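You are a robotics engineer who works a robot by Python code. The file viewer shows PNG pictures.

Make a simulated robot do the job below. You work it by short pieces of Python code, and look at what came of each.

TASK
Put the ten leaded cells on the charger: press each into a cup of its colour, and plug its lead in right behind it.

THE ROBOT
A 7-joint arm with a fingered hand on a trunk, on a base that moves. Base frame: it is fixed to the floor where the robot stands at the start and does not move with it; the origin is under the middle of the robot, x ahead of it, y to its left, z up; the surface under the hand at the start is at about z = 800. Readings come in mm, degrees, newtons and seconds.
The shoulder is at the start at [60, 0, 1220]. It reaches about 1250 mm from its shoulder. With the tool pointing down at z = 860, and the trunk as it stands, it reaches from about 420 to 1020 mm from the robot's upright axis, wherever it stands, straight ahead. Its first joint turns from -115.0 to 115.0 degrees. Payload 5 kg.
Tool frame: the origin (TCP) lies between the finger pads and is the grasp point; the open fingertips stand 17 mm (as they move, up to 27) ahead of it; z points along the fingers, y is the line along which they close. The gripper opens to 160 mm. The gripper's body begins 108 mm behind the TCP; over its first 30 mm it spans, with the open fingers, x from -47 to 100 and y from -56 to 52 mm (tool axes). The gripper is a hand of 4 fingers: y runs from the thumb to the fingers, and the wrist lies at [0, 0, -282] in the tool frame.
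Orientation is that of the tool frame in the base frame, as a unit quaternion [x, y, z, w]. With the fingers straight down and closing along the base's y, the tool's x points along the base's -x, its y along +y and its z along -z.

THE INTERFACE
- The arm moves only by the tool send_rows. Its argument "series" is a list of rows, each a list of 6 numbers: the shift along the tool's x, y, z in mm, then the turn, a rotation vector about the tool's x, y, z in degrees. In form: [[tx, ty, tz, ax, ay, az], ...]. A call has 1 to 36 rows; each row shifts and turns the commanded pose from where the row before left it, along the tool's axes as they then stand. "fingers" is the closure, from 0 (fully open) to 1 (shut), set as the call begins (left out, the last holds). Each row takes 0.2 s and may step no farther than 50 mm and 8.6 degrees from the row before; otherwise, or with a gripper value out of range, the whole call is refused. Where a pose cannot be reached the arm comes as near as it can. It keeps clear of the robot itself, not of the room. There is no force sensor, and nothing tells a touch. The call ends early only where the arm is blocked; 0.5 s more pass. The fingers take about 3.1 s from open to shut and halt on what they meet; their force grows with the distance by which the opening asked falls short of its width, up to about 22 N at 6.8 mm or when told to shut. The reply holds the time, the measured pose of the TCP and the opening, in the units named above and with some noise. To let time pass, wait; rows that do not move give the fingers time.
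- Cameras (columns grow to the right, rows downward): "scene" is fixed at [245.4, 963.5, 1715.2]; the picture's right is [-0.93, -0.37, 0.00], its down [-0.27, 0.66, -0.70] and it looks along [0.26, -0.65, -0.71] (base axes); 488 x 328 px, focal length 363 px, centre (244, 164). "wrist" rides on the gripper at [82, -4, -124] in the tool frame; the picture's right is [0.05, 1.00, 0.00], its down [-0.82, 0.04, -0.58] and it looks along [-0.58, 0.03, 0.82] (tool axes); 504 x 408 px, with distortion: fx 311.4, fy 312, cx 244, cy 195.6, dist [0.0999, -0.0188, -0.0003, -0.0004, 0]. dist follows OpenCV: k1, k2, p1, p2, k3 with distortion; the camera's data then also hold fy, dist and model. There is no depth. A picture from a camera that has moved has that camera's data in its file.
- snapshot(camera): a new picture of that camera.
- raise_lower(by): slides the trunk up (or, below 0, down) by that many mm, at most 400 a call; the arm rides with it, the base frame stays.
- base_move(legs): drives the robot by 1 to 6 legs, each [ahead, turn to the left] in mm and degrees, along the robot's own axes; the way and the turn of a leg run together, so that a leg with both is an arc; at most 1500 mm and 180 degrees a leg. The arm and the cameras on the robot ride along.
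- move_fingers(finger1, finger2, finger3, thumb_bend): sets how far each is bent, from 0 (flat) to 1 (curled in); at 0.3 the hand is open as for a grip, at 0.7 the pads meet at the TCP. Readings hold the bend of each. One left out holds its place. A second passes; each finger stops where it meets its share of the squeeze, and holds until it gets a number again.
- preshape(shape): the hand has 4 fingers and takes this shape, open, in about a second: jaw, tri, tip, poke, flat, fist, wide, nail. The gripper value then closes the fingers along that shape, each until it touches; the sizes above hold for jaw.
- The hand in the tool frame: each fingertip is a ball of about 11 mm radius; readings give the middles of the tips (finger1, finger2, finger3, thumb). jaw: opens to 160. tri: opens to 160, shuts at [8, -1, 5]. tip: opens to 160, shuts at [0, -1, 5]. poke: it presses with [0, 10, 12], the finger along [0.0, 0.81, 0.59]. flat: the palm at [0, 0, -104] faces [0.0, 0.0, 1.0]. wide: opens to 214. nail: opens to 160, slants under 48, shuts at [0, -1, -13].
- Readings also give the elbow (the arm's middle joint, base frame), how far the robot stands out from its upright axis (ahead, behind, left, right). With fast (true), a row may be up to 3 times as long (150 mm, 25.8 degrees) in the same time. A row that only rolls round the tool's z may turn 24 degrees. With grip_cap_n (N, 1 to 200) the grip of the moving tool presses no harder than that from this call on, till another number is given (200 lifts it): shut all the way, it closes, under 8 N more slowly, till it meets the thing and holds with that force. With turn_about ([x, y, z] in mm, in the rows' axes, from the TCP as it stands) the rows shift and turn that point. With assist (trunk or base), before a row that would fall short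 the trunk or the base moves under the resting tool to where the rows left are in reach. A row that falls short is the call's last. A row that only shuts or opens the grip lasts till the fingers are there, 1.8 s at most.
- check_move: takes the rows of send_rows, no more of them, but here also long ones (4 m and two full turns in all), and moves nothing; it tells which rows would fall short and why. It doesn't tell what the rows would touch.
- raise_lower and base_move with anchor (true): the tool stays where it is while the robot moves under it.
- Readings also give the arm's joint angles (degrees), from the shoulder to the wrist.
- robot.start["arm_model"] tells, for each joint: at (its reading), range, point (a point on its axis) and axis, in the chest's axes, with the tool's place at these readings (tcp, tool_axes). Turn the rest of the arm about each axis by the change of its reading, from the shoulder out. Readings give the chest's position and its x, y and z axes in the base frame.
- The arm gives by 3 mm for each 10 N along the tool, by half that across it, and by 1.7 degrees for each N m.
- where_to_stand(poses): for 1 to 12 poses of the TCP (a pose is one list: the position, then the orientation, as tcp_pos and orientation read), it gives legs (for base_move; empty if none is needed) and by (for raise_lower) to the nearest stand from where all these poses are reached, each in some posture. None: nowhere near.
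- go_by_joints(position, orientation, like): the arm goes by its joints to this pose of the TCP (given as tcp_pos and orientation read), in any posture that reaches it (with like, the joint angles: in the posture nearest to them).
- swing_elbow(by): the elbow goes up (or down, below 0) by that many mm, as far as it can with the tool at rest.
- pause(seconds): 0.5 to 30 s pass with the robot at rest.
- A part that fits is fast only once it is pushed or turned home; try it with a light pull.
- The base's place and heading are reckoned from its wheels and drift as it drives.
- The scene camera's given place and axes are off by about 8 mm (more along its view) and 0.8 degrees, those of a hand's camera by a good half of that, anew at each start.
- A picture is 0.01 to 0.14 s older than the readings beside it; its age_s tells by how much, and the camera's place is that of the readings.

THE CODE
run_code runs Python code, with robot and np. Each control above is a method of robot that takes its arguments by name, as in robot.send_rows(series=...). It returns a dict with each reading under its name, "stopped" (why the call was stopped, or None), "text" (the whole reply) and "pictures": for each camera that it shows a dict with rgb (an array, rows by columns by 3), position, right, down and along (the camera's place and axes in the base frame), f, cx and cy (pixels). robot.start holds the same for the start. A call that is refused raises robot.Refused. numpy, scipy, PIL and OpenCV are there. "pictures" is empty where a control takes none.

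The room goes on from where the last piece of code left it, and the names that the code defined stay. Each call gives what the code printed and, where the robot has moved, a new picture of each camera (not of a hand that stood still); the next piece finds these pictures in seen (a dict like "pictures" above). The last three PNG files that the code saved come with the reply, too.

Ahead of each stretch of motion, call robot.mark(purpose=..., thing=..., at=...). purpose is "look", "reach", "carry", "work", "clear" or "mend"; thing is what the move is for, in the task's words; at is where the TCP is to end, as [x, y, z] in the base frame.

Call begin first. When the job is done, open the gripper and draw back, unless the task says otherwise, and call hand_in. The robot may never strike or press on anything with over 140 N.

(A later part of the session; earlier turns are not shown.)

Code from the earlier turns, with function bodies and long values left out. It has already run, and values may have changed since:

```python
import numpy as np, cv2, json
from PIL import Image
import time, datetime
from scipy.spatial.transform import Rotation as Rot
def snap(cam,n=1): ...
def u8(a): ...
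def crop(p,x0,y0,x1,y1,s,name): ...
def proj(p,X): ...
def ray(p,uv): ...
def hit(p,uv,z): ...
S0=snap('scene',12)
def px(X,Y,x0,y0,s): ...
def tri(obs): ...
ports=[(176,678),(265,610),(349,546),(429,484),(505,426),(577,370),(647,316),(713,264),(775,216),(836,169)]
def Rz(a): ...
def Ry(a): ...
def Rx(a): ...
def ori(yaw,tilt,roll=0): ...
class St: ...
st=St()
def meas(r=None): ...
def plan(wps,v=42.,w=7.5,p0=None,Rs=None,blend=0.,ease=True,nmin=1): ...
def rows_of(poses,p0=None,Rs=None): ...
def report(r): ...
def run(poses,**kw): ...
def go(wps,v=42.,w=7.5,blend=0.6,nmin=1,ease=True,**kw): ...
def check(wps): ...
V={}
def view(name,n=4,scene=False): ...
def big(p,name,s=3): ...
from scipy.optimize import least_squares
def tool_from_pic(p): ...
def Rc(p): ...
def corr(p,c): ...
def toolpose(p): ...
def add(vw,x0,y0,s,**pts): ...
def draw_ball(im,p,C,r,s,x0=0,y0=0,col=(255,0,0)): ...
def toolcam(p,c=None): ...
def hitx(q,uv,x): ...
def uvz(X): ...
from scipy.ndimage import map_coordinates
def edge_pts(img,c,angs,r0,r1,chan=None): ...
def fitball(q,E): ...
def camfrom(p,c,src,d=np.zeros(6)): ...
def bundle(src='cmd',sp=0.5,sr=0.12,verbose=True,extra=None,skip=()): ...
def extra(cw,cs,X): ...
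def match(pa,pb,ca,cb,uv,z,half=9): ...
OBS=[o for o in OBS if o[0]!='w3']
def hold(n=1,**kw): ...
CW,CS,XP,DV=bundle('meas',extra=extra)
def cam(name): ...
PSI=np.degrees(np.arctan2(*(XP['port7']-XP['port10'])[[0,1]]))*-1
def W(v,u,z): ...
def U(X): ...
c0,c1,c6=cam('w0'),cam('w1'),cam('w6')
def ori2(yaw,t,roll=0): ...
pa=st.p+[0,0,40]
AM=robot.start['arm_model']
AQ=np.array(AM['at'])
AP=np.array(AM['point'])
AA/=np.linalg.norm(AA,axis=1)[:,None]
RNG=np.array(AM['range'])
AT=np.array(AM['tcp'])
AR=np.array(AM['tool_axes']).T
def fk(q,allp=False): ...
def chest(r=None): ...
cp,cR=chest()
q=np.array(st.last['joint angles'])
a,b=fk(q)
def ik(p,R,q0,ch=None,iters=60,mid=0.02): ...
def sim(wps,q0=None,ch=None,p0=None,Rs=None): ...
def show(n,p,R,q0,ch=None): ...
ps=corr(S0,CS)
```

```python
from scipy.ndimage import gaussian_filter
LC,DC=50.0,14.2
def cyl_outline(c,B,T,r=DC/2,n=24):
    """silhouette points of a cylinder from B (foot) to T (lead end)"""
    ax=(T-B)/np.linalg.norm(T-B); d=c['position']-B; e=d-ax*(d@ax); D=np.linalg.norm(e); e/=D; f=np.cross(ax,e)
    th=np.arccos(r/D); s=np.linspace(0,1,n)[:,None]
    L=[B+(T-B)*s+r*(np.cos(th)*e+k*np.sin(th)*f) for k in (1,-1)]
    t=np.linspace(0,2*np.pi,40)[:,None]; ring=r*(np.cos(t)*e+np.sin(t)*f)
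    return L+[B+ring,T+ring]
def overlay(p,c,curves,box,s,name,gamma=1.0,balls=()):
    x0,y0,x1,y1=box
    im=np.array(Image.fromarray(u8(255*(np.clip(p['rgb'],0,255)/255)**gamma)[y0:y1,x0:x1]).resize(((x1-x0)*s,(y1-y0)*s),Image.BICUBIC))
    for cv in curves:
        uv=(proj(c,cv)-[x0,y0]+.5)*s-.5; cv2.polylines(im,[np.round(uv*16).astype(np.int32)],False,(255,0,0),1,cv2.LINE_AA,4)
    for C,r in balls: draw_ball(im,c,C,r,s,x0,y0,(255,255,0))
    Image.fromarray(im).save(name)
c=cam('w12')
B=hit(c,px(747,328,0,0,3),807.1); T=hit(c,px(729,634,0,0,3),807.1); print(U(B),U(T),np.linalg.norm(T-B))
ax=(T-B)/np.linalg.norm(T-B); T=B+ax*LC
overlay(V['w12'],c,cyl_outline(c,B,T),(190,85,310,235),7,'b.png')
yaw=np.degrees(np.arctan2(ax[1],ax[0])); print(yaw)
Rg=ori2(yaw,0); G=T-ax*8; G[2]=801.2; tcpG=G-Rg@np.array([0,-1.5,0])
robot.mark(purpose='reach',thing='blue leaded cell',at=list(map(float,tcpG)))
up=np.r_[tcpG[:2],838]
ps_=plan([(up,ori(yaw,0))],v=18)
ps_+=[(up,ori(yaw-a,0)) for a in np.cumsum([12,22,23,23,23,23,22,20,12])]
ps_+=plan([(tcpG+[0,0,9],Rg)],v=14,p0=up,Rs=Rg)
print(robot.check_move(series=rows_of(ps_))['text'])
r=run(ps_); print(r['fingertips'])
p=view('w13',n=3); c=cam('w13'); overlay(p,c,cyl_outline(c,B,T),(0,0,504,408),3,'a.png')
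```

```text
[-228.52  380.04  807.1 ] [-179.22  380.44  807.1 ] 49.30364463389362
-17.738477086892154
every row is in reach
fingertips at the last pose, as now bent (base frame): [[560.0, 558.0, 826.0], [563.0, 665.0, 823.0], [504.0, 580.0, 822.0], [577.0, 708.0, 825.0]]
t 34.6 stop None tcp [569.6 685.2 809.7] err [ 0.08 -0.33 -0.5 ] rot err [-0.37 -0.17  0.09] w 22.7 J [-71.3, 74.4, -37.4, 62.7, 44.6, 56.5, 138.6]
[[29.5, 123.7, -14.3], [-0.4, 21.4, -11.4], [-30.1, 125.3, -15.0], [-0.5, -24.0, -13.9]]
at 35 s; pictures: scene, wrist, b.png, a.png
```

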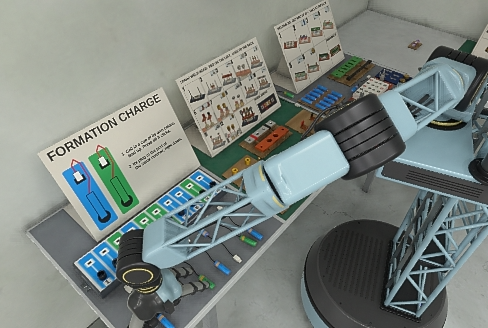

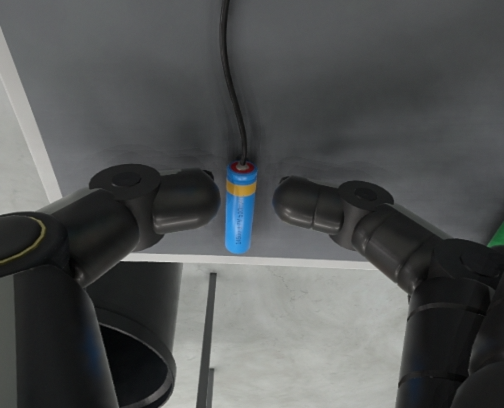

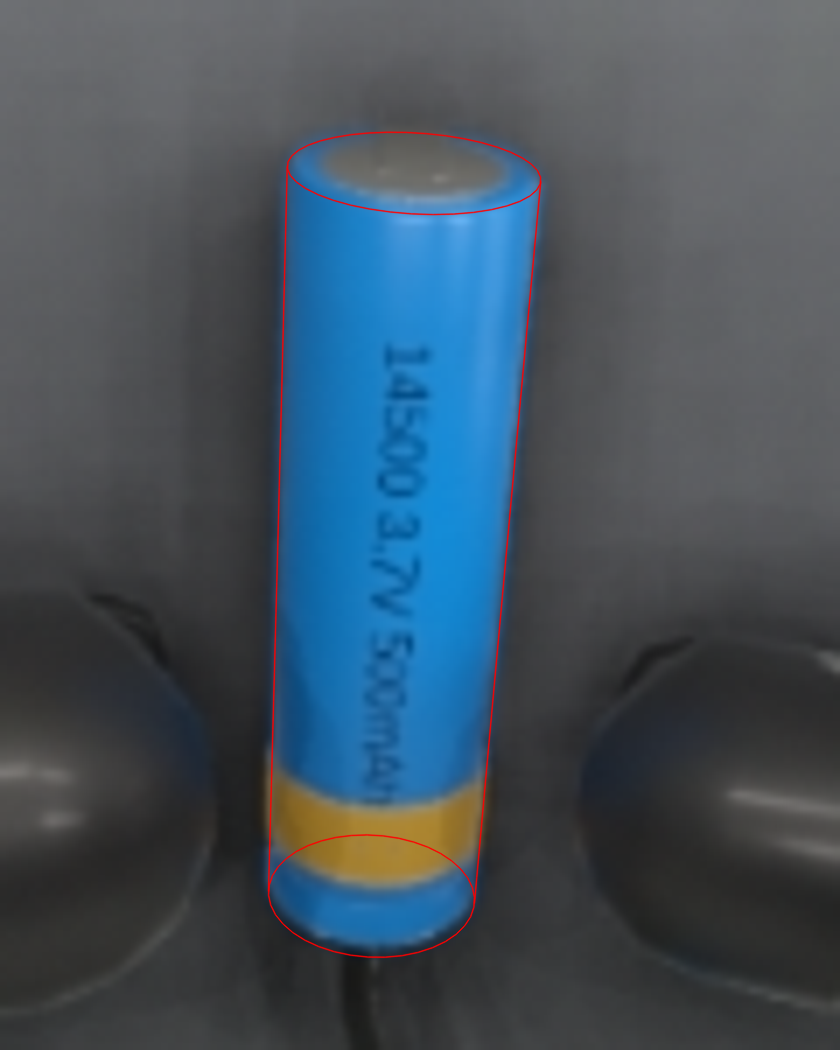

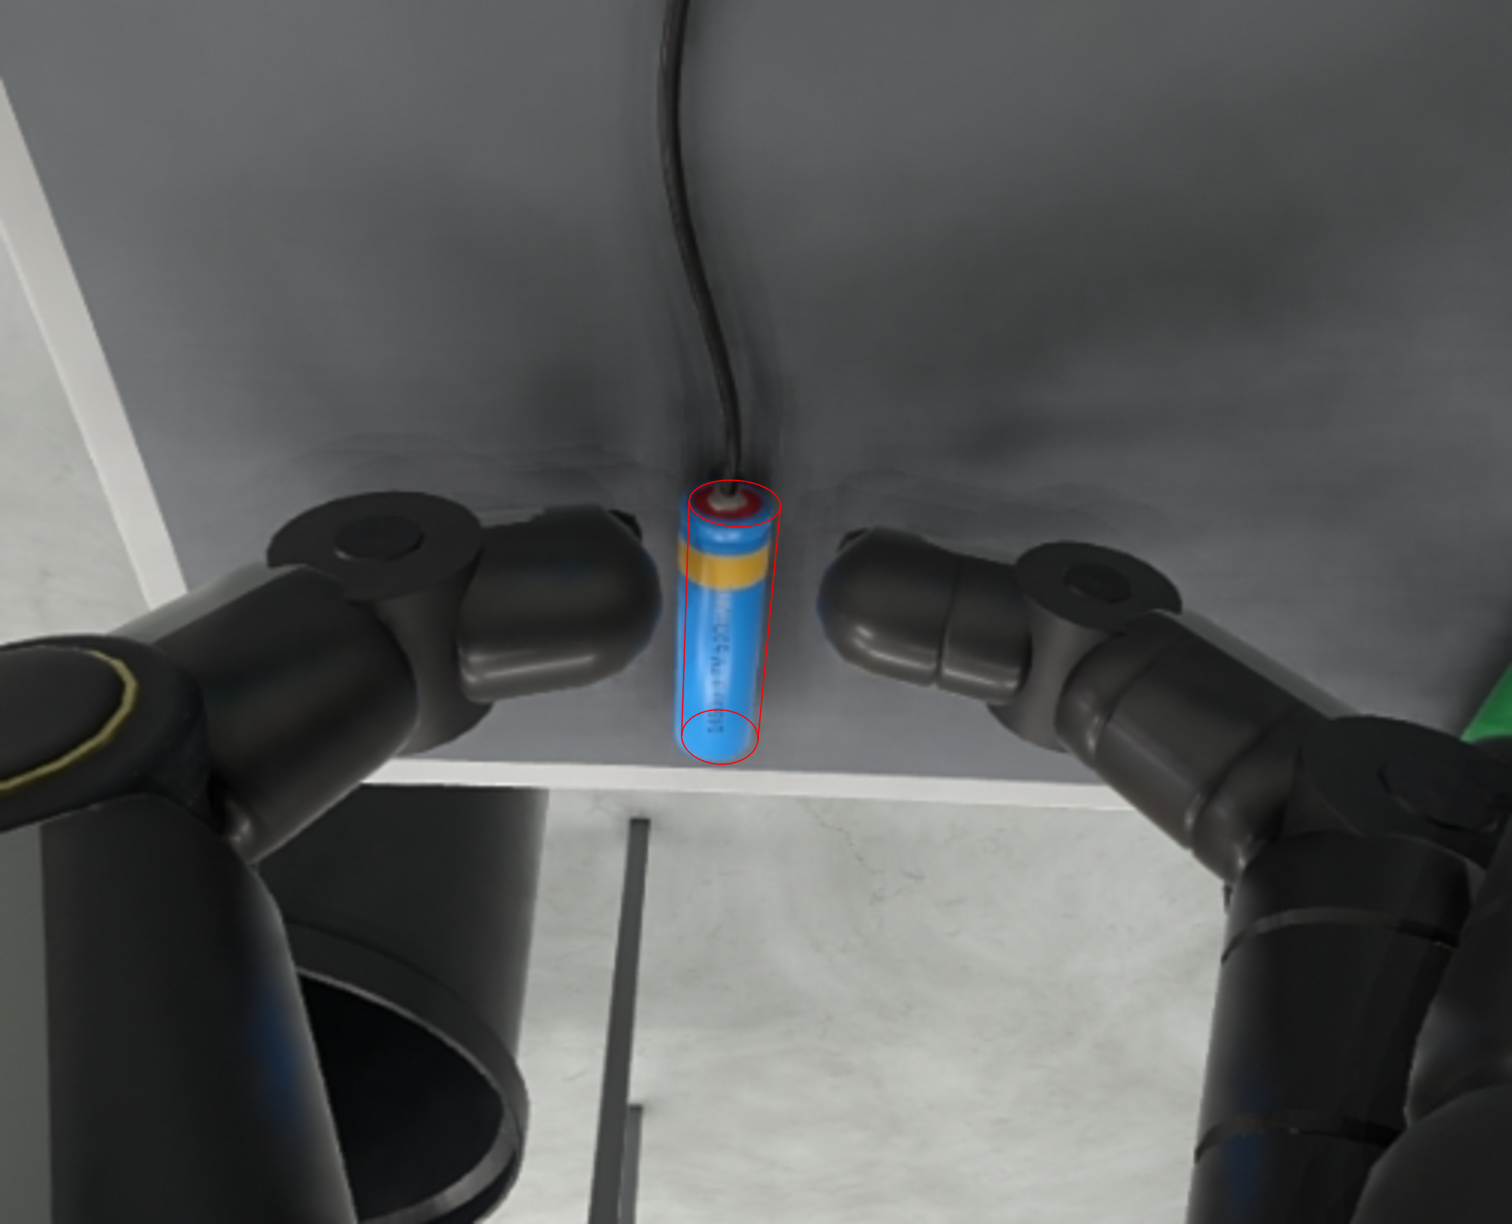

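```python
r=go([(tcpG+Rg@np.array([0,-1.1,0]),Rg,6)])
r=hold(1,fingers=1.0,grip_cap_n=5); print(r['fingertips'],r['bend'])
p=view('w14',n=3)
robot.mark(purpose='carry',thing='blue leaded cell to cup 10',at=list(map(float,W(5,-4,900))))
r=go([(st.p+[0,0,16],st.R,8),(W(-185,360,870),st.R,25)]); print(r['fingertips'],r['bend'])
p=view('w15',n=3); crop(V['w14'],170,130,320,280,6,'a.png'); crop(p,170,130,320,280,6,'b.png')
```

```text
t 35.7 stop None tcp [569.8 687.3 800.1] err [-0.05  0.72 -1.1 ] rot err [-0.37 -0.17  0.09] w 22.7 J [-71.1, 75.1, -37.1, 62.1, 44.7, 56.1, 138.8]
t 37.2 stop None tcp [569.6 685.9 802.6] err [-0.25 -0.68  1.4 ] rot err [-0.37 -0.17  0.09] w 7.4 J [-71.1, 75.1, -37.2, 62.1, 44.7, 56.2, 138.9]
[[30.5, 115.4, -6.7], [-0.4, 11.7, -11.9], [-30.0, 114.6, -6.9], [0.3, -17.5, -14.1]] [0.1, 0.74, 0.1, 0.58]
t 38.9 stop None tcp [564.  666.5 870. ] err [-1.05 -0.63  0.  ] rot err [0.   0.   0.09] w 6.6 J [-72.7, 67.7, -38.0, 69.6, 43.0, 56.5, 136.8]
[[30.0, 102.3, 0.8], [-0.4, 11.7, -11.9], [-28.9, 100.5, 2.0], [0.3, -17.5, -14.1]] [0.2, 0.74, 0.22, 0.58]
at 39 s; pictures: scene, wrist, a.png, b.png
```

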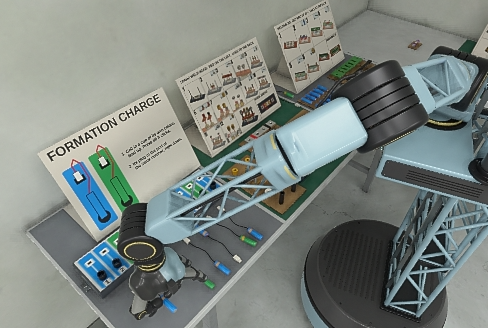

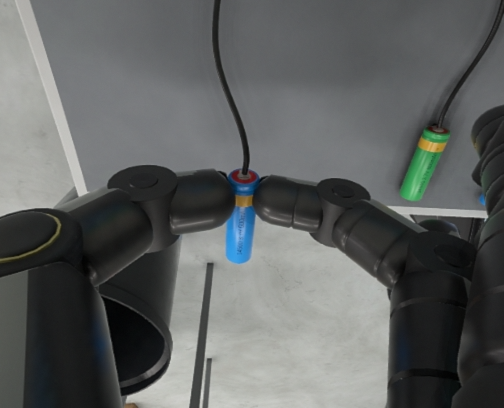

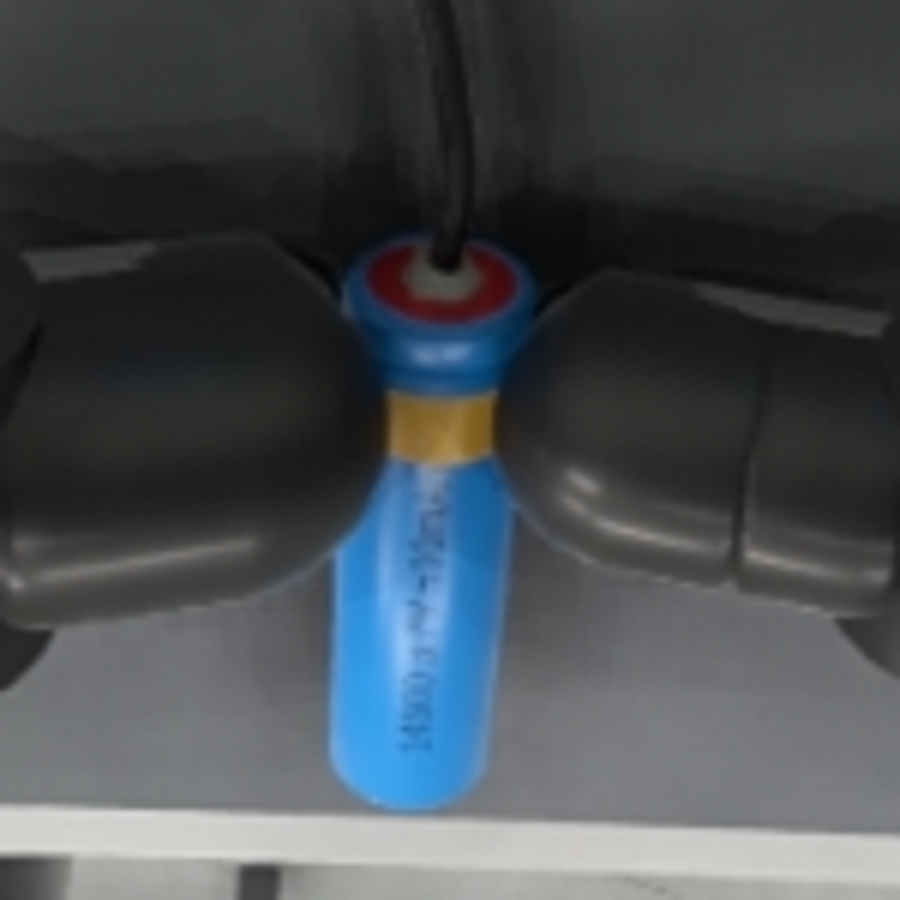

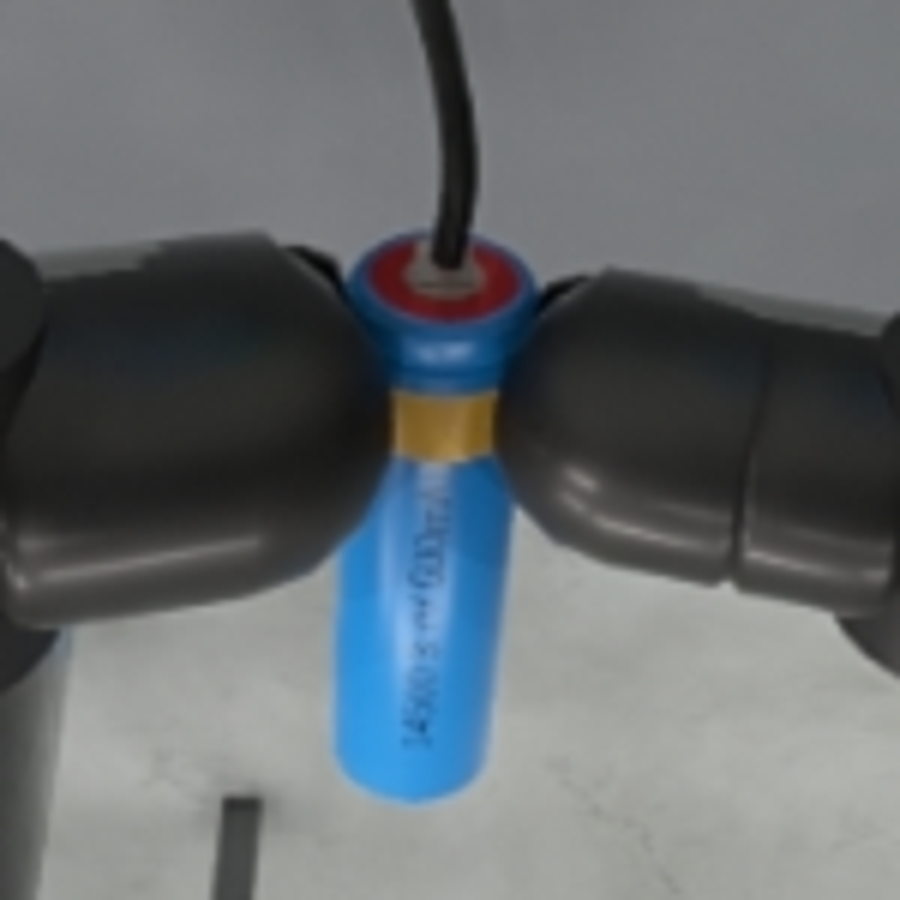

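```python
def jpath(q0,q1,posfun,n,ch=None):
    cp,cR=ch or chest(); out=[]; qs=[]
    s=np.linspace(0,1,n+1)[1:]; s=0.5*(1-np.cos(np.pi*s))*0.45+s*0.55
    for x in s:
        q=q0+(q1-q0)*x; a,b=fk(q); out.append((posfun(x,cp+cR@a),cR@b)); qs.append(q)
    return out,qs
q0=np.array(st.last['joint angles']); Rt=ori2(PSI-40,90); Pt=W(4,-4,925)
q1=show('pre',Pt,Rt,[-52,70,0,95,90,-92,85])
pp,qs=jpath(q0,q1,lambda x,p:p,24)
for (a,b),q in zip(pp,qs):
    xa=Rz(PSI).T@b[:,0]; print(np.round(U(a)),'lean az',round(np.degrees(np.arctan2(xa[1],xa[0]))),'el',round(np.degrees(np.arcsin(xa[2]))),'toolz',np.round(Rz(PSI).T@b[:,2],2))
rw=np.array(rows_of(pp)); print(np.linalg.norm(rw[:,:3],axis=1).max(),np.linalg.norm(rw[:,3:],axis=1).max(),np.linalg.norm(rw[:,3:],axis=1).sum(),np.degrees(Rot.from_matrix(st.R.T@Rt).magnitude()))
```

```text
pre [-57.  70.  -9.  94. 113. -88.  72.] 0.0 0.0 elbow [ 331.  402. 1351.]
[-180.  370.  863.] lean az 0 el 1 toolz [ 0.01  0.05 -1.  ]
[-173.  382.  856.] lean az 0 el 2 toolz [ 0.03  0.11 -0.99]
[-164.  394.  849.] lean az 0 el 3 toolz [ 0.05  0.17 -0.98]
[-152.  406.  844.] lean az -1 el 5 toolz [ 0.09  0.24 -0.97]
[-138.  417.  839.] lean az -2 el 7 toolz [ 0.13  0.3  -0.94]
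[-121.  425.  836.] lean az -4 el 10 toolz [ 0.18  0.36 -0.92]
[-102.  431.  833.] lean az -6 el 13 toolz [ 0.25  0.41 -0.88]
[-79. 432. 833.] lean az -10 el 16 toolz [ 0.32  0.44 -0.84]
[-55. 427. 833.] lean az -13 el 20 toolz [ 0.41  0.46 -0.79]
[-30. 416. 834.] lean az -18 el 24 toolz [ 0.5   0.45 -0.74]
[ -5. 399. 836.] lean az -23 el 29 toolz [ 0.59  0.42 -0.69]
[ 18. 375. 839.] lean az -28 el 33 toolz [ 0.67  0.37 -0.64]
[ 39. 345. 842.] lean az -34 el 38 toolz [ 0.75  0.3  -0.58]
[ 55. 310. 846.] lean az -40 el 43 toolz [ 0.82  0.21 -0.53]
[ 67. 272. 850.] lean az -46 el 48 toolz [ 0.87  0.11 -0.48]
[ 73. 233. 856.] lean az -52 el 53 toolz [ 0.91  0.01 -0.42]
[ 74. 193. 862.] lean az -57 el 58 toolz [ 0.93 -0.11 -0.36]
[ 71. 154. 870.] lean az -62 el 64 toolz [ 0.93 -0.21 -0.31]
[ 64. 118. 879.] lean az -67 el 69 toolz [ 0.92 -0.31 -0.25]
[ 54.  86. 888.] lean az -71 el 74 toolz [ 0.89 -0.4  -0.2 ]
[ 42.  57. 897.] lean az -75 el 78 toolz [ 0.87 -0.48 -0.14]
[ 29.  33. 907.] lean az -79 el 83 toolz [ 0.83 -0.55 -0.09]
[ 16.  12. 916.] lean az -82 el 87 toolz [ 0.8  -0.6  -0.04]
code33:12: RuntimeWarning: invalid value encountered in arcsin
  xa=Rz(PSI).T@b[:,0]; print(np.round(U(a)),'lean az',round(np.degrees(np.arctan2(xa[1],xa[0]))),'el',round(np.degrees(np.arcsin(xa[2]))),'toolz',np.round(Rz(PSI).T@b[:,2],2))
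Traceback (most recent call last):
  File "code33", line 12, in <module>
    xa=Rz(PSI).T@b[:,0]; print(np.round(U(a)),'lean az',round(np.degrees(np.arctan2(xa[1],xa[0]))),'el',round(np.degrees(np.arcsin(xa[2]))),'toolz',np.round(Rz(PSI).T@b[:,2],2))
                                                                                                        ~~~~~^^^^^^^^^^^^^^^^^^^^^^^^^^^^^^
ValueError: cannot convert float NaN to integer
at 39 s; pictures: none, as the robot has not moved
```

```python
from scipy.interpolate import CubicSpline
def cellori(az,el,sig):
    """tool x along the cell (lead end at azimuth az from +v, elevation el); sig spins the hand about the cell"""
    return Rz(PSI+az)@Ry(-el)@Rx(sig)@np.diag([1.,-1,-1])
print(cellori(0,90,-40)-ori2(PSI-40,90))
def curve(keys,v=42,w=7.8,N=400,f=None):
    """keys: rows of [v,u,z,az,el,sig] -> evenly paced poses"""
    K=np.array(keys,float); d=np.maximum(np.linalg.norm(np.diff(K[:,:3],axis=0),axis=1)/v,np.linalg.norm(np.diff(K[:,3:],axis=0),axis=1)/w)
    t=np.r_[0,np.cumsum(d)]; from scipy.interpolate import PchipInterpolator
    S=PchipInterpolator(t,K)(np.linspace(0,t[-1],N)); f=f or cellori
    P=np.array([W(*s[:3]) for s in S]); Q=[f(*s[3:]) for s in S]
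    dd=np.maximum(np.linalg.norm(np.diff(P,axis=0),axis=1)/v,np.array([np.degrees(Rot.from_matrix(a.T@b).magnitude()) for a,b in zip(Q,Q[1:])])/w)
    T=np.r_[0,np.cumsum(dd)]; n=int(np.ceil(T[-1]+1.2)); wt=np.ones(n); wt[0]=wt[-1]=.4; ss=np.cumsum(wt)/wt.sum()*T[-1]
    out=[]
    for s in ss:
        k=np.array([np.interp(s,T,S[:,j]) for j in range(6)]); out.append((W(*k[:3]),f(*k[3:])))
    return out
def simrows(pp,q0=None,ch=None,every=3):
    q=np.array(st.last['joint angles']) if q0 is None else q0
    for i,(a,b) in enumerate(pp):
        q,e,er,el=ik(a,b,q,ch,iters=6,mid=0.01)
        if i%every==0 or i==len(pp)-1: print(i,np.round(q),round(e,1),round(er,1))
u0=U(st.p)
for sg in (0,20,35):
    pp=curve([[*u0,0.5,0,0],[-130,310,950,0,18,sg],[-50,170,960,4,55,sg*0.2-10],[2,-4,925,8,90,-48]])
    print(sg,len(pp),robot.check_move(series=rows_of(pp))['text']); simrows(pp)
```

```text
[[-0.  0.  0.]
 [ 0. -0. -0.]
 [ 0.  0.  0.]]
0 16 would fall short: row 10, 11, 12, 13, 14, 15, 16 (row 10: the arm would meet the robot's body; short by 19.0 mm and 4.0 degrees; another posture of the arm reaches the last pose; with assist the robot looks for a place from which the rows are in reach)
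fingertips at the last pose, as now bent (base frame): [[542.0, 208.0, 955.0], [612.0, 266.0, 925.0], [545.0, 208.0, 895.0], [637.0, 284.0, 925.0]]
0 [-74.  67. -40.  71.  42.  56. 137.] 0.0 0.0
3 [-85.  63. -52.  85.  35.  44. 140.] 0.0 0.0
6 [-97.  72. -65.  98.  31.  31. 145.] 0.0 0.0
9 [-105.   92.  -75.  105.   33.   30.  156.] 0.0 0.0
12 [-106.  113.  -83.  101.   34.   47.  170.] 0.0 0.0
15 [-100.  130.  -95.   94.   43.   69.  172.] 0.0 1.0
20 18 would fall short: row 12, 13, 14, 15, 16, 17, 18 (row 12: the arm would meet the robot's body; short by 17.0 mm and 5.0 degrees; another posture of the arm reaches the last pose; with assist the robot looks for a place from which the rows are in reach)
fingertips at the last pose, as now bent (base frame): [[542.0, 208.0, 956.0], [612.0, 267.0, 926.0], [545.0, 208.0, 896.0], [637.0, 284.0, 926.0]]
0 [-73.  66. -38.  73.  44.  53. 135.] 0.0 0.0
3 [-75.  51. -34.  97.  53.  21. 115.] 0.0 0.0
6 [-90.  58. -52. 105.  49.  13. 121.] 0.0 0.0
9 [-103.   81.  -71.  106.   45.   23.  137.] 0.0 0.0
12 [-107.  104.  -82.  104.   43.   38.  153.] 0.0 0.0
15 [-104.  122.  -89.   98.   39.   57.  169.] 0.0 0.0
17 [-100.  131.  -95.   94.   43.   69.  172.] 0.0 0.8
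35 21 every row is in reach
fingertips at the last pose, as now bent (base frame): [[542.0, 208.0, 956.0], [613.0, 267.0, 926.0], [545.0, 208.0, 896.0], [637.0, 284.0, 926.0]]
0 [-73.  66. -38.  73.  45.  53. 134.] 0.0 0.0
3 [-66.  51. -23.  96.  62.  20. 105.] 0.0 0.0
6 [-27.  46.  27. 110.  53. -24.  83.] 0.0 0.0
9 [-41.  44.  14. 111.  76. -36.  65.] 0.0 0.0
12 [-49.  48.   9. 108.  88. -56.  58.] 0.0 0.0
15 [-53.  56.   3. 105.  95. -74.  62.] 0.0 0.0
18 [-54.  66.  -2.  98. 105. -87.  69.] 0.0 0.0
20 [-54.  70.  -5.  94. 111. -92.  73.] 0.0 0.0
at 39 s; pictures: scene, wrist
```

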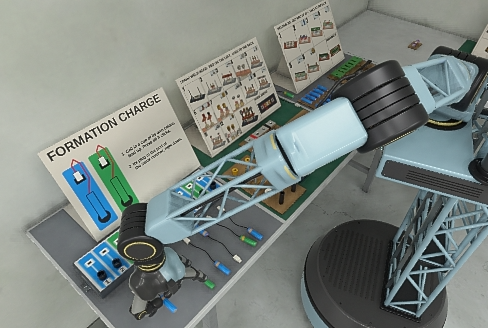

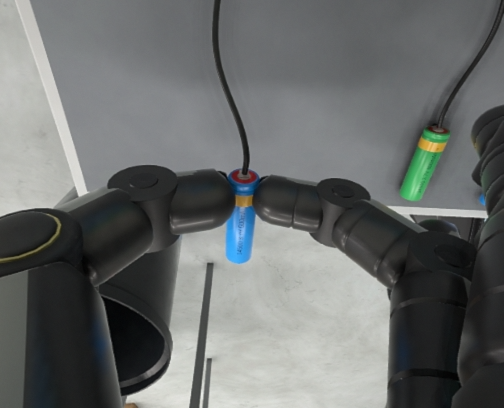

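```python
def ikq(p,R,q,ch=None): return ik(p,R,q,ch,iters=3,mid=0.02)
def jcost(pp,q0=None,ch=None):
    q=np.array(st.last['joint angles']) if q0 is None else q0; Q=[q]; E=0
    for a,b in pp:
        q,e,er,el=ikq(a,b,q,ch); Q.append(q); E=max(E,e+er)
    Q=np.array(Q); return np.sum(np.diff(Q,axis=0)**2),E,Q
res=[]
for sg in (26,31,36):
  for el in (15,24):
    for s2 in (-8,8):
        pp=curve([[*u0,0.5,0,0],[-130,310,950,0,el,sg],[-50,170,960,4,55,s2],[2,-4,925,8,90,-48]])
        cst,E,Q=jcost(pp); ok=robot.check_move(series=rows_of(pp))['text'].startswith('every')
        print(sg,el,s2,len(pp),round(cst),round(E,1),ok,np.round(Q[-1]),Q[:,2].min().round(),Q[:,2].max().round()); res.append((cst if ok and Q[-1][5]<0 else 1e9,pp))
pp=min(res,key=lambda x:x[0])[1]
r=run(pp); print(r['fingertips'],r['bend'])
time.sleep(1.0)
p=view('w16',n=4,scene=True); big(p,'a.png'); crop(p['scene'],150,120,270,240,10,'b.png')
```

```text
26 15 -8 19 4015 1.6 False [-100.  130.  -95.   94.   42.   69.  172.] -95.0 -18.0
26 15 8 20 2859 0.0 True [-72.  75. -28.  94. 128. -75.  64.] -38.0 -17.0
26 24 -8 19 4347 1.2 True [-100.  130.  -95.   94.   43.   69.  172.] -95.0 -19.0
26 24 8 19 3015 0.0 True [-74.  76. -31.  94. 131. -73.  62.] -41.0 -18.0
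31 15 -8 20 5122 2.7 True [-61.  71. -14.  94. 117. -85.  70.] -38.0 15.0
31 15 8 20 5324 5.8 True [-53.  70.  -4.  94. 110. -92.  73.] -38.0 18.0
31 24 -8 20 4753 0.3 True [-64.  72. -19.  94. 121. -81.  68.] -38.0 9.0
31 24 8 20 4217 0.4 True [-59.  70. -12.  94. 116. -86.  71.] -38.0 10.0
36 15 -8 21 6905 22.9 True [-53.  70.  -4.  94. 110. -92.  73.] -38.0 30.0
36 15 8 21 6699 25.7 True [-48.  70.   3.  94. 106. -97.  75.] -38.0 32.0
36 24 -8 21 6253 4.2 True [-57.  70.  -9.  94. 113. -89.  72.] -38.0 25.0
36 24 8 21 5981 4.2 True [-52.  70.  -3.  94. 109. -93.  74.] -38.0 26.0
t 43.5 stop None tcp [627.4 262.4 926. ] err [-1.54 -0.52  1.  ] rot err [ 0.15  0.24 -0.42] w 6.3 J [-71.6, 74.8, -28.3, 94.1, 128.3, -75.0, 63.5]
[[30.8, 102.2, 1.3], [-0.4, 11.7, -11.9], [-28.9, 100.5, 2.0], [0.4, -16.9, -14.1]] [0.2, 0.74, 0.22, 0.59]
at 44 s; pictures: scene, wrist, a.png, b.png
```

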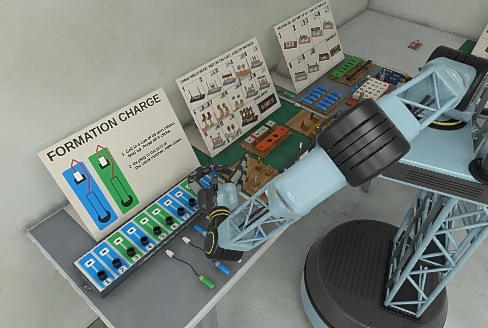

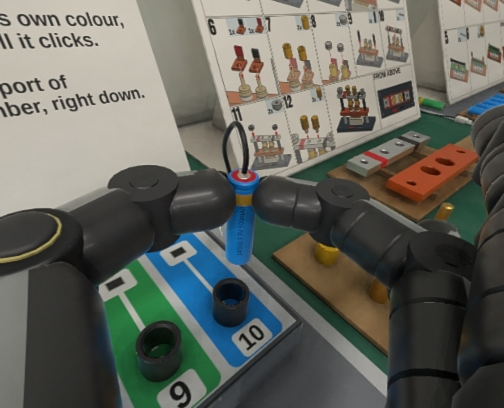

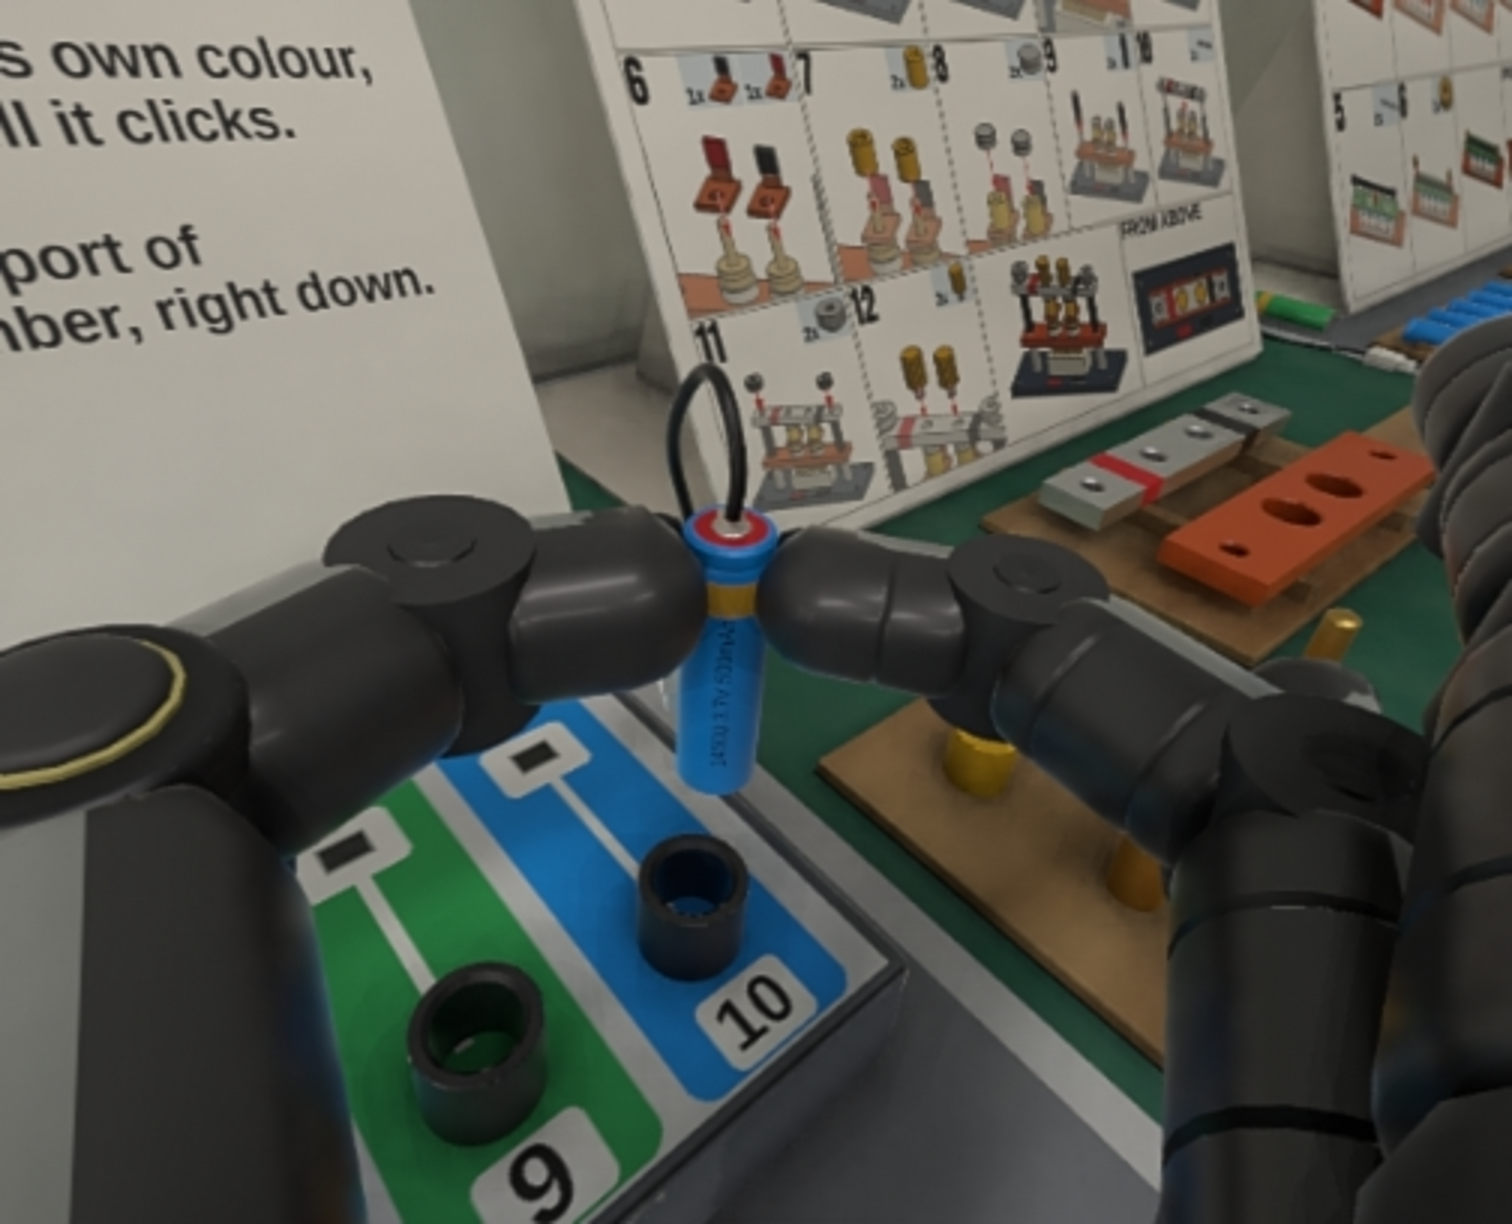

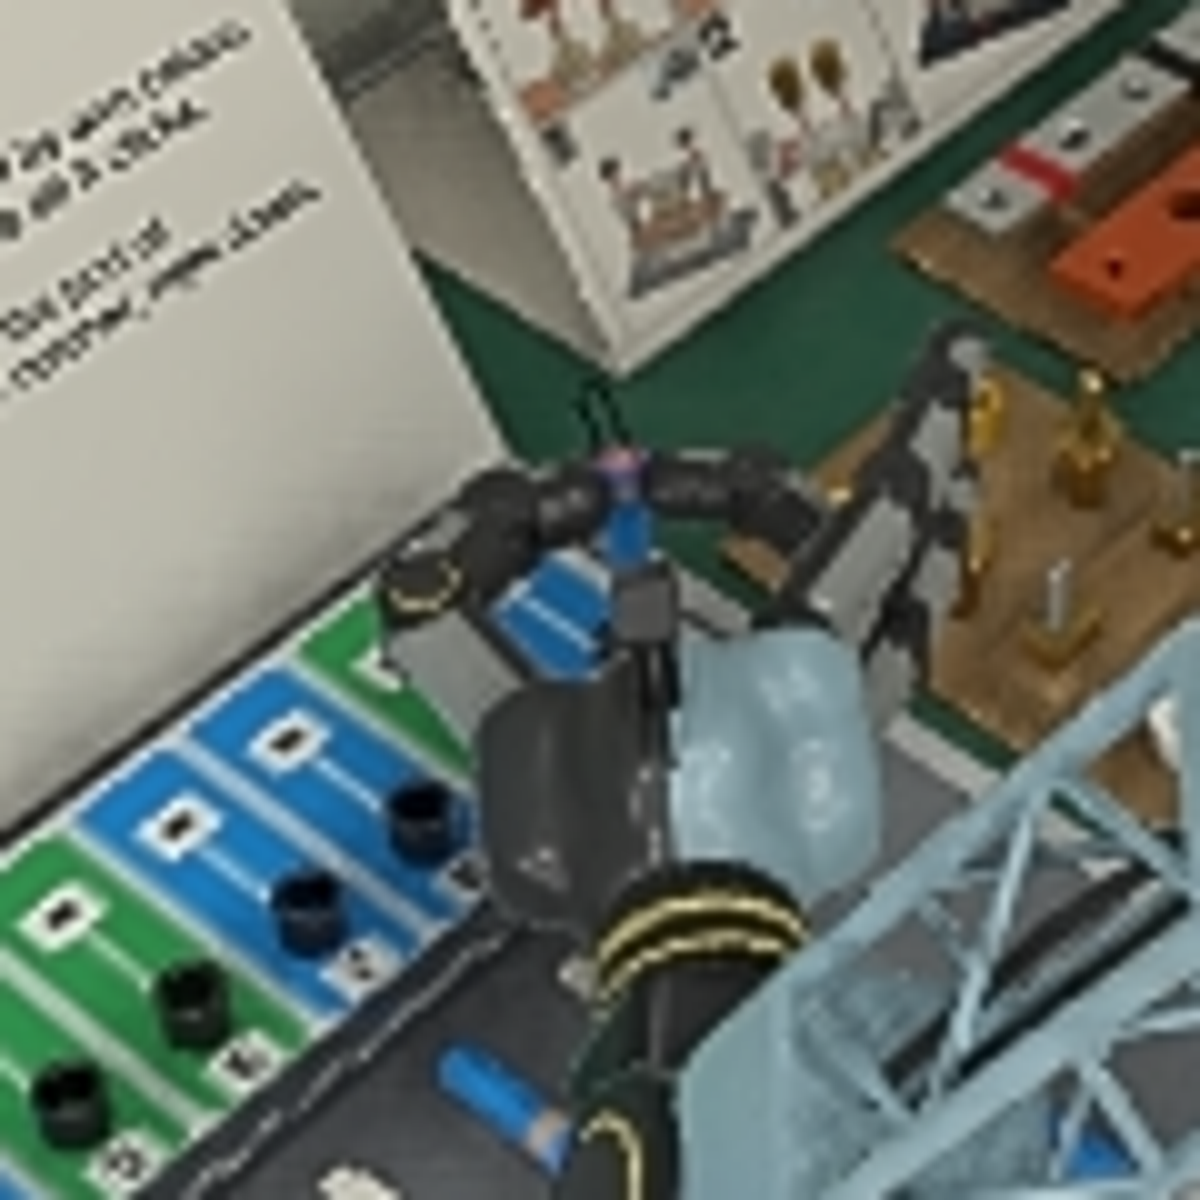

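```python
p=view('w16',n=8,scene=True)
def circle(C,r,n=48,a0=0,a1=360):
    t=np.radians(np.linspace(a0,a1,n))[:,None]; return C+r*(np.cos(t)*[1,0,0]+np.sin(t)*[0,1,0])
def rect(C,hv,hu,yaw=None):
    return C+np.array([[hv,hu,0],[hv,-hu,0],[-hv,-hu,0],[-hv,hu,0],[hv,hu,0]])@Rz(PSI if yaw is None else yaw).T
c=cam('w16'); cur=[]
for k in (0,1):
    cur+=[circle(W(0,46*k,853),11),circle(W(0,46*k,853),8),circle(W(0,46*k,835),11),rect(W(62.5,46*k,835),4,5)]
tp,tR=p['meas']
cur+=cyl_outline(c,tp+tR@np.array([-42,-2,-4.5]),tp+tR@np.array([7.5,-2,-5.]))
overlay(p,c,cur,(90,150,310,400),5,'a.png',0.7)
overlay(p,c,[],(195,110,285,330),6,'b.png',0.7)
```

```text
at 44 s; pictures: a.png, b.png
```

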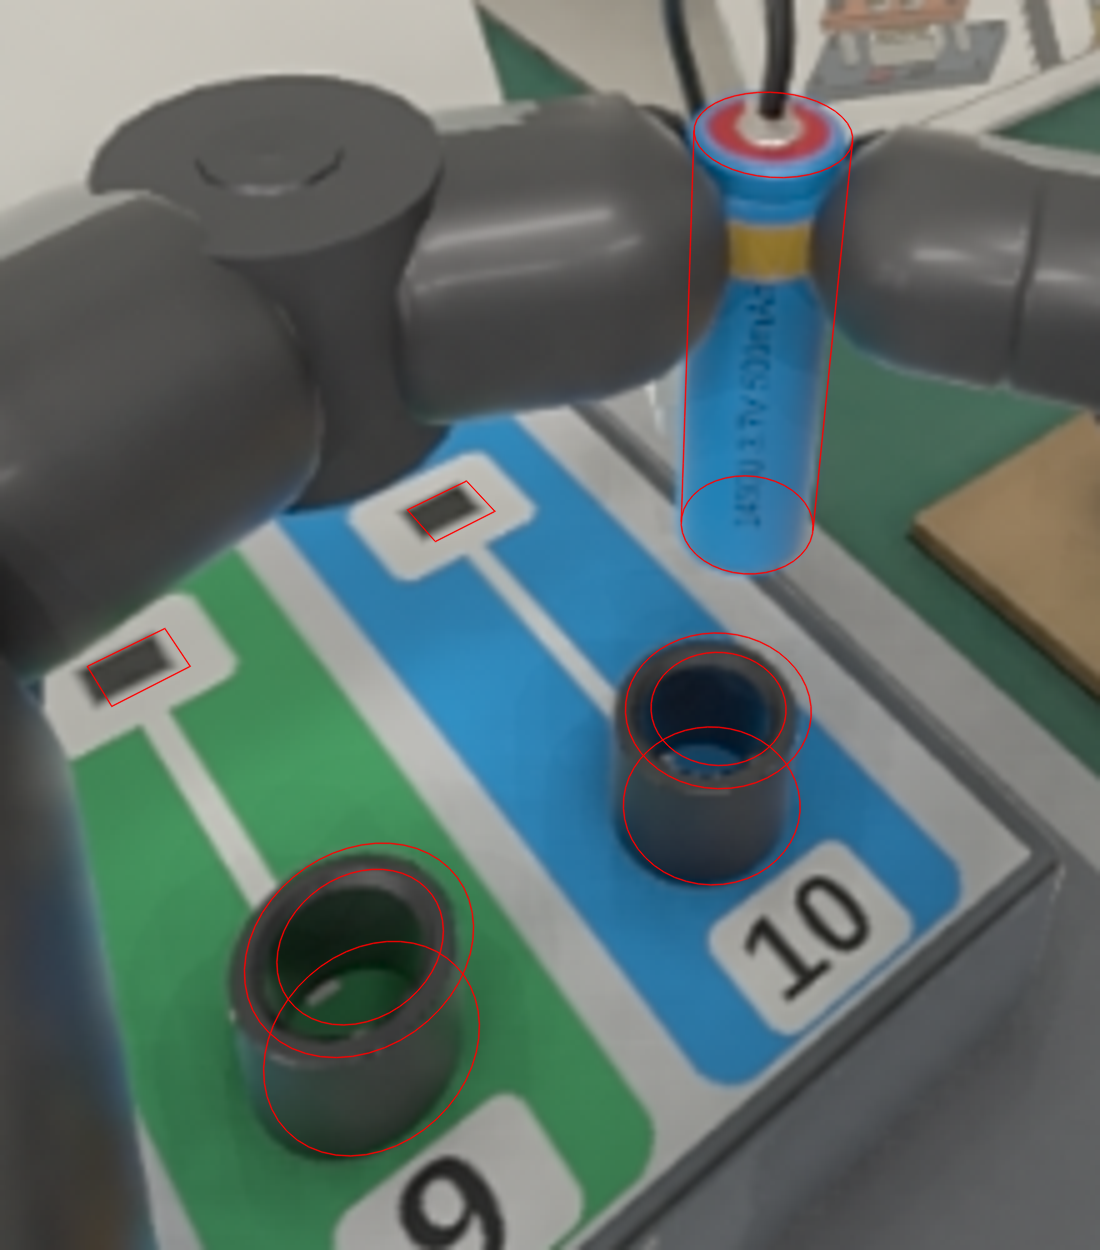

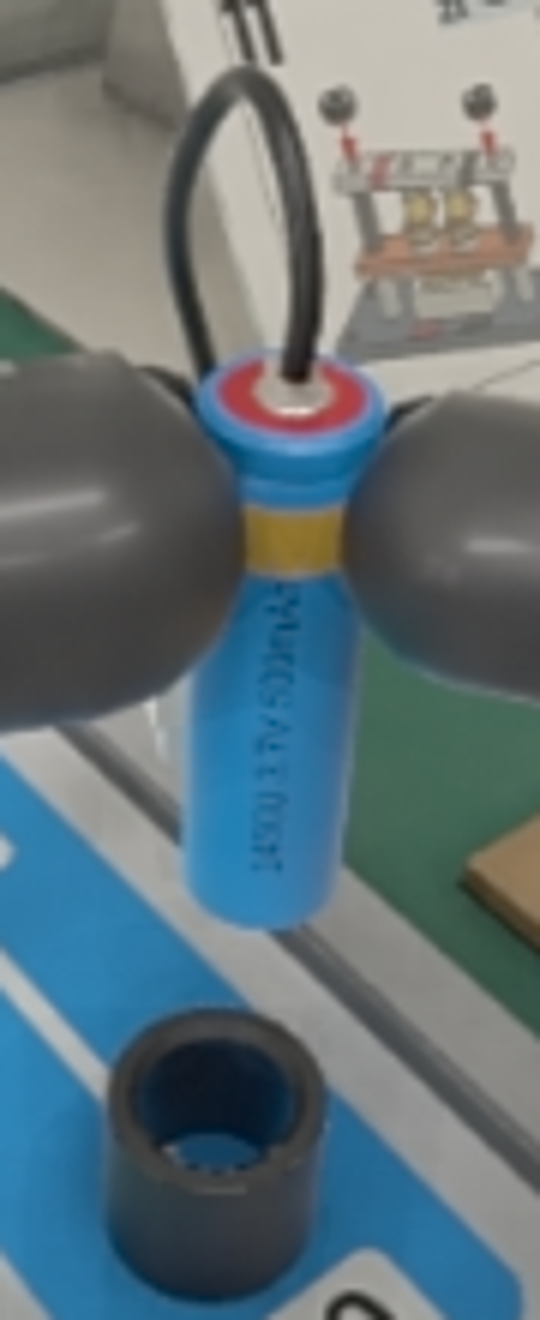

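```python
def blob(p,uv,R=5,dark=True):
    g=p['rgb'].mean(2); x,y=int(round(uv[0])),int(round(uv[1])); k=8
    sub=cv2.resize(g[y-R:y+R+1,x-R:x+R+1].astype(np.float32),None,fx=k,fy=k,interpolation=cv2.INTER_CUBIC)
    lo=sub[R*k-4:R*k+12,R*k-4:R*k+12].min(); hi=np.percentile(sub,85); m=(sub<(lo+hi)/2).astype(np.uint8)
    n,lab=cv2.connectedComponents(m); l=lab[R*k+k//2,R*k+k//2]; yy,xx=np.nonzero(lab==l)
    return np.array([x-R+(xx.mean()+.5)/k-.5,y-R+(yy.mean()+.5)/k-.5])
OBS=[o for o in OBS if o[0] not in('w16','w10')]
for n,uv in (('port10',px(443,510,90,150,5)),('port9',px(128,668,90,150,5))): OBS.append(('w16',n,blob(V['w16'],uv,13)))
add('w16',90,150,5,cup10=(707,714),cup9=(345,955),cF=(1031,853))
for n,uv in (('port1',(886,797)),('port2',(768,793)),('port3',(648,789)),('port4',(527,785))): OBS.append(('w10',n,blob(V['w10'],px(*uv,0,0,3),7)))
for i,(v,n,uv) in enumerate(OBS):
    if n.startswith('port') and v in('w0','w1','w6'): OBS[i]=(v,n,blob(V[v],uv,7))
add('S',60,150,6,port1=ports[0],port2=ports[1],port3=ports[2],port4=ports[3])
add('w12',0,0,3,Afoot=(747,328)); add('w13',0,0,3,Atop=(727,506))
def extra2(cw,cs,X):
    out=extra(cw,cs,X)
    P=np.array([X[f'port{k}'] for k in (10,9,8,7,4,3,2,1)]); k=np.array([0,1,2,3,6,7,8,9.]); A=np.c_[np.ones(8),k]
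    out.append((P-A@np.linalg.lstsq(A,P,rcond=None)[0]).ravel()/0.1)
    out.append(np.array([(X['mat1'][2]-800)/1.5]))
    # the cell set down on the mat, seen from both sides
    a=hit(camfrom(V['w12'],cw,'meas'),px(730,634,0,0,3),807.1); b=hit(camfrom(V['w13'],cw,'meas'),px(727,506,0,0,3),807.1)
    out.append((U(a)-U(b))[:2]/[1.2,0.8])
    return out
CW,CS,XP,DV=bundle('meas',extra=extra2,verbose=False)
print({k:v for k,v in DV.items()})
for n in ('port10','port9','port7','port4','port1','cup10','cup9','cup8','cF','mat1'): print(n,U(XP[n]))
```

```text
meas cost 37.56893541847923 cw [-0.15  1.02  2.74 -0.15  0.83 -0.  ] [0.46 0.43 0.7  0.11 0.11 0.1 ] cs [ 1.92  2.58  4.05  1.09  0.12 -0.48]
{'w0': array([-0.15,  0.06,  0.15, -0.03,  0.03, -0.02]), 'w1': array([-0.53,  0.37, -0.13,  0.06,  0.02, -0.11]), 'w10': array([ 0.16,  0.03,  0.43, -0.02, -0.1 , -0.  ]), 'w12': array([-0., -0., -0., -0.,  0., -0.]), 'w13': array([-0., -0.,  0., -0., -0., -0.]), 'w16': array([ 0.27, -0.12, -0.2 , -0.04, -0.06,  0.02]), 'w2': array([ 0.54, -0.19, -0.89, -0.02, -0.04, -0.01]), 'w3': array([ 0.33,  0.25,  0.31,  0.08,  0.02, -0.03]), 'w5': array([-0.41, -0.05,  0.4 , -0.01,  0.05,  0.02]), 'w6': array([-0.2 , -0.34, -0.33, -0.04,  0.07,  0.09])}
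port10 [ 62.74   0.85 834.76]
port9 [ 62.65  46.82 834.77]
port7 [ 62.44 138.79 834.77]
port4 [ 62.15 276.74 834.77]
port1 [ 61.86 414.66 834.78]
cup10 [  0.23   1.02 852.77]
cup9 [ -0.08  47.02 853.25]
cup8 [ -0.21  92.61 853.4 ]
cF [-29.29 -26.95 834.84]
mat1 [-243.6   -53.92  801.18]
at 44 s; pictures: none, as the robot has not moved
```

```python
d=XP['port1']-XP['port10']; PSI_new=-np.degrees(np.arctan2(d[0],d[1])); O=XP['port10']-Rz(PSI_new)@np.array([62.6,0,0]); O[2]=0; PSI=PSI_new; print(PSI,O)
ZD=834.8; ZR=852.8; VP=62.6
def sample(img,uv): return np.stack([map_coordinates(img[...,k],[uv[...,1],uv[...,0]],order=1,mode='nearest') for k in range(img.shape[2])],-1)
def edgefit(p,model,x0,sig,ranges=(3.0,2.0,1.5),smooth=0.5,px_sd=0.5,minc=3.0,verbose=True):
    """model(x)-> list of (cam, pts Nx3 polyline, mask or None, channel weights or None)"""
    img=gaussian_filter(p['rgb'],(smooth,smooth,0)); x0=np.array(x0,float); x=x0.copy(); sig=np.array(sig,float)
    def pts(x):
        P=[];N=[];Wt=[]
        for cm,X,mask,wt in model(x):
            uv=proj(cm,X); t=np.gradient(uv,axis=0); n=np.stack([t[:,1],-t[:,0]],1); n/=np.linalg.norm(n,axis=1)[:,None]+1e-9
            m=np.ones(len(uv),bool) if mask is None else mask
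            P.append(uv[m]);N.append(n[m]);Wt.append(np.tile([.3,.59,.11] if wt is None else wt,(m.sum(),1)))
        return np.vstack(P),np.vstack(N),np.vstack(Wt)
    for R in ranges:
        P,N,Wt=pts(x); s=np.arange(-R-.5,R+.51,0.1)
        v=(sample(img,P[:,None,:]+N[:,None,:]*s[None,:,None])*Wt[:,None,:]).sum(-1)
        g=np.abs(v[:,10:]-v[:,:-10]); sc=s[5:-5]; g=gaussian_filter(g,(0,2)); i=g.argmax(1); gm=g.max(1)
        ok=(i>0)&(i<len(sc)-1)&(gm>minc)&(P[:,0]>2)&(P[:,0]<501)&(P[:,1]>2)&(P[:,1]<405); E=P+N*sc[i][:,None]
        w=ok*np.minimum(1,gm/12)
        so=least_squares(lambda x: np.r_[((pts(x)[0]-E)*N).sum(1)*w/px_sd,(x-x0)/sig],x,loss='soft_l1',f_scale=1.0); x=so.x
    e=((pts(x)[0]-E)*N).sum(1)[ok]; sd=np.sqrt(np.diag(np.linalg.inv(so.jac.T@so.jac)))
    if verbose: print('fit',x,'sd',sd,'rms',round(float(np.sqrt(np.mean(e**2))),2),'n',int(ok.sum()),'/',len(ok))
    return x
def arc(c,C,ax,r,a0,a1,n):
    d=c['position']-C; e=d-ax*(d@ax); e/=np.linalg.norm(e); f=np.cross(ax,e); t=np.radians(np.linspace(a0,a1,n))[:,None]
    return C+r*(np.cos(t)*e+np.sin(t)*f)
UP=np.array([0,0,1.])
def cup_curves(c,C,ro=10.75,h=18.,far=True):
    T=C+UP*h; L=cyl_outline(c,C,T,ro,8)
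    out=[(c,arc(c,C,UP,ro,-80,80,20),None,None),(c,L[0],None,None),(c,L[1],None,None)]
    if far: out.append((c,arc(c,T,UP,ro,100,260,20),None,None))
    return out
def seg(a,b,n=6): return a+(b-a)*np.linspace(.15,.85,n)[:,None]
def rect_curves(c,C,hv,hu,n=5):
    R_=rect(C,hv,hu); return [(c,seg(R_[i],R_[i+1],n),None,None) for i in range(4)]
p=V['w16']; c=camfrom(p,CW,'meas')
def m1(x):
    o=np.r_[x[0],x[1],x[2]]; out=[]
    for k in (0,1): out+=cup_curves(c,W(*(o+[0,46*k,ZD])),x[3],x[4])+rect_curves(c,W(*(o+[x[5],46*k,ZD])),x[6],x[7])
    return out
x=edgefit(p,m1,[0,0,0,10.8,18,62.6,3.3,4.8],[2,2,.5,.5,1,1,1,1])
def cell_curves(c,B,ax,r=7.1,L=49.5,s1=0.52,top=True,foot=True):
    T=B+ax*L; Ls=cyl_outline(c,B+ax*1.5,B+ax*L*s1,r,14)
    out=[(c,Ls[0],None,[-.6,0,.6]),(c,Ls[1],None,[-.6,0,.6])]
    if foot: out.append((c,arc(c,B+ax*.2,ax,r-.2,-65,65,14),None,[-.6,0,.6]))
    if top: out.append((c,arc(c,T,ax,5.55,0,360,30),np.abs(np.linspace(0,360,30)-180)>30,[.6,-.3,-.3]))
    return out
q=toolcam(p)
def unit(v): v=np.asarray(v,float); return v/np.linalg.norm(v)
y=edgefit(p,lambda x: cell_curves(q,x[:3],unit([1,x[3],x[4]]),x[5]),[-42,-2,-4.5,0,0,7.1],[3,3,1,.05,.03,.1])
tp,tR=p['meas']; ax=unit([1,y[3],y[4]])
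overlay(p,c,[X for _,X,_,_ in m1(x)]+[tp+X@tR.T for _,X,_,_ in cell_curves(q,y[:3],ax,y[5])],(90,150,310,400),5,'a.png',0.7)
for n in ('w14','w15'): edgefit(V[n],lambda x: cell_curves(q,x[:3],unit([1,x[3],x[4]]),x[5]),[-42,-2,-4.5,0,0,7.1],[3,3,1,.05,.03,.1])
```

```text
-18.08825356253594 [628.65 267.98   0.  ]
fit [ 0.26 -0.03  0.16 10.77 17.61 62.25  3.34  4.87] sd [0.15 0.09 0.28 0.06 0.25 0.18 0.11 0.09] rms 0.38 n 148 / 152
fit [-42.95  -2.3   -4.25   0.01   0.03   6.84] sd [0.51 0.08 0.5  0.   0.01 0.07] rms 0.28 n 66 / 68
fit [-42.74  -2.36  -4.1    0.    -0.     6.93] sd [0.52 0.07 0.51 0.   0.01 0.06] rms 0.17 n 67 / 68
fit [-42.56  -2.15  -3.47   0.    -0.01   6.83] sd [0.53 0.07 0.53 0.   0.01 0.07] rms 0.21 n 67 / 68
at 44 s; pictures: a.png
```

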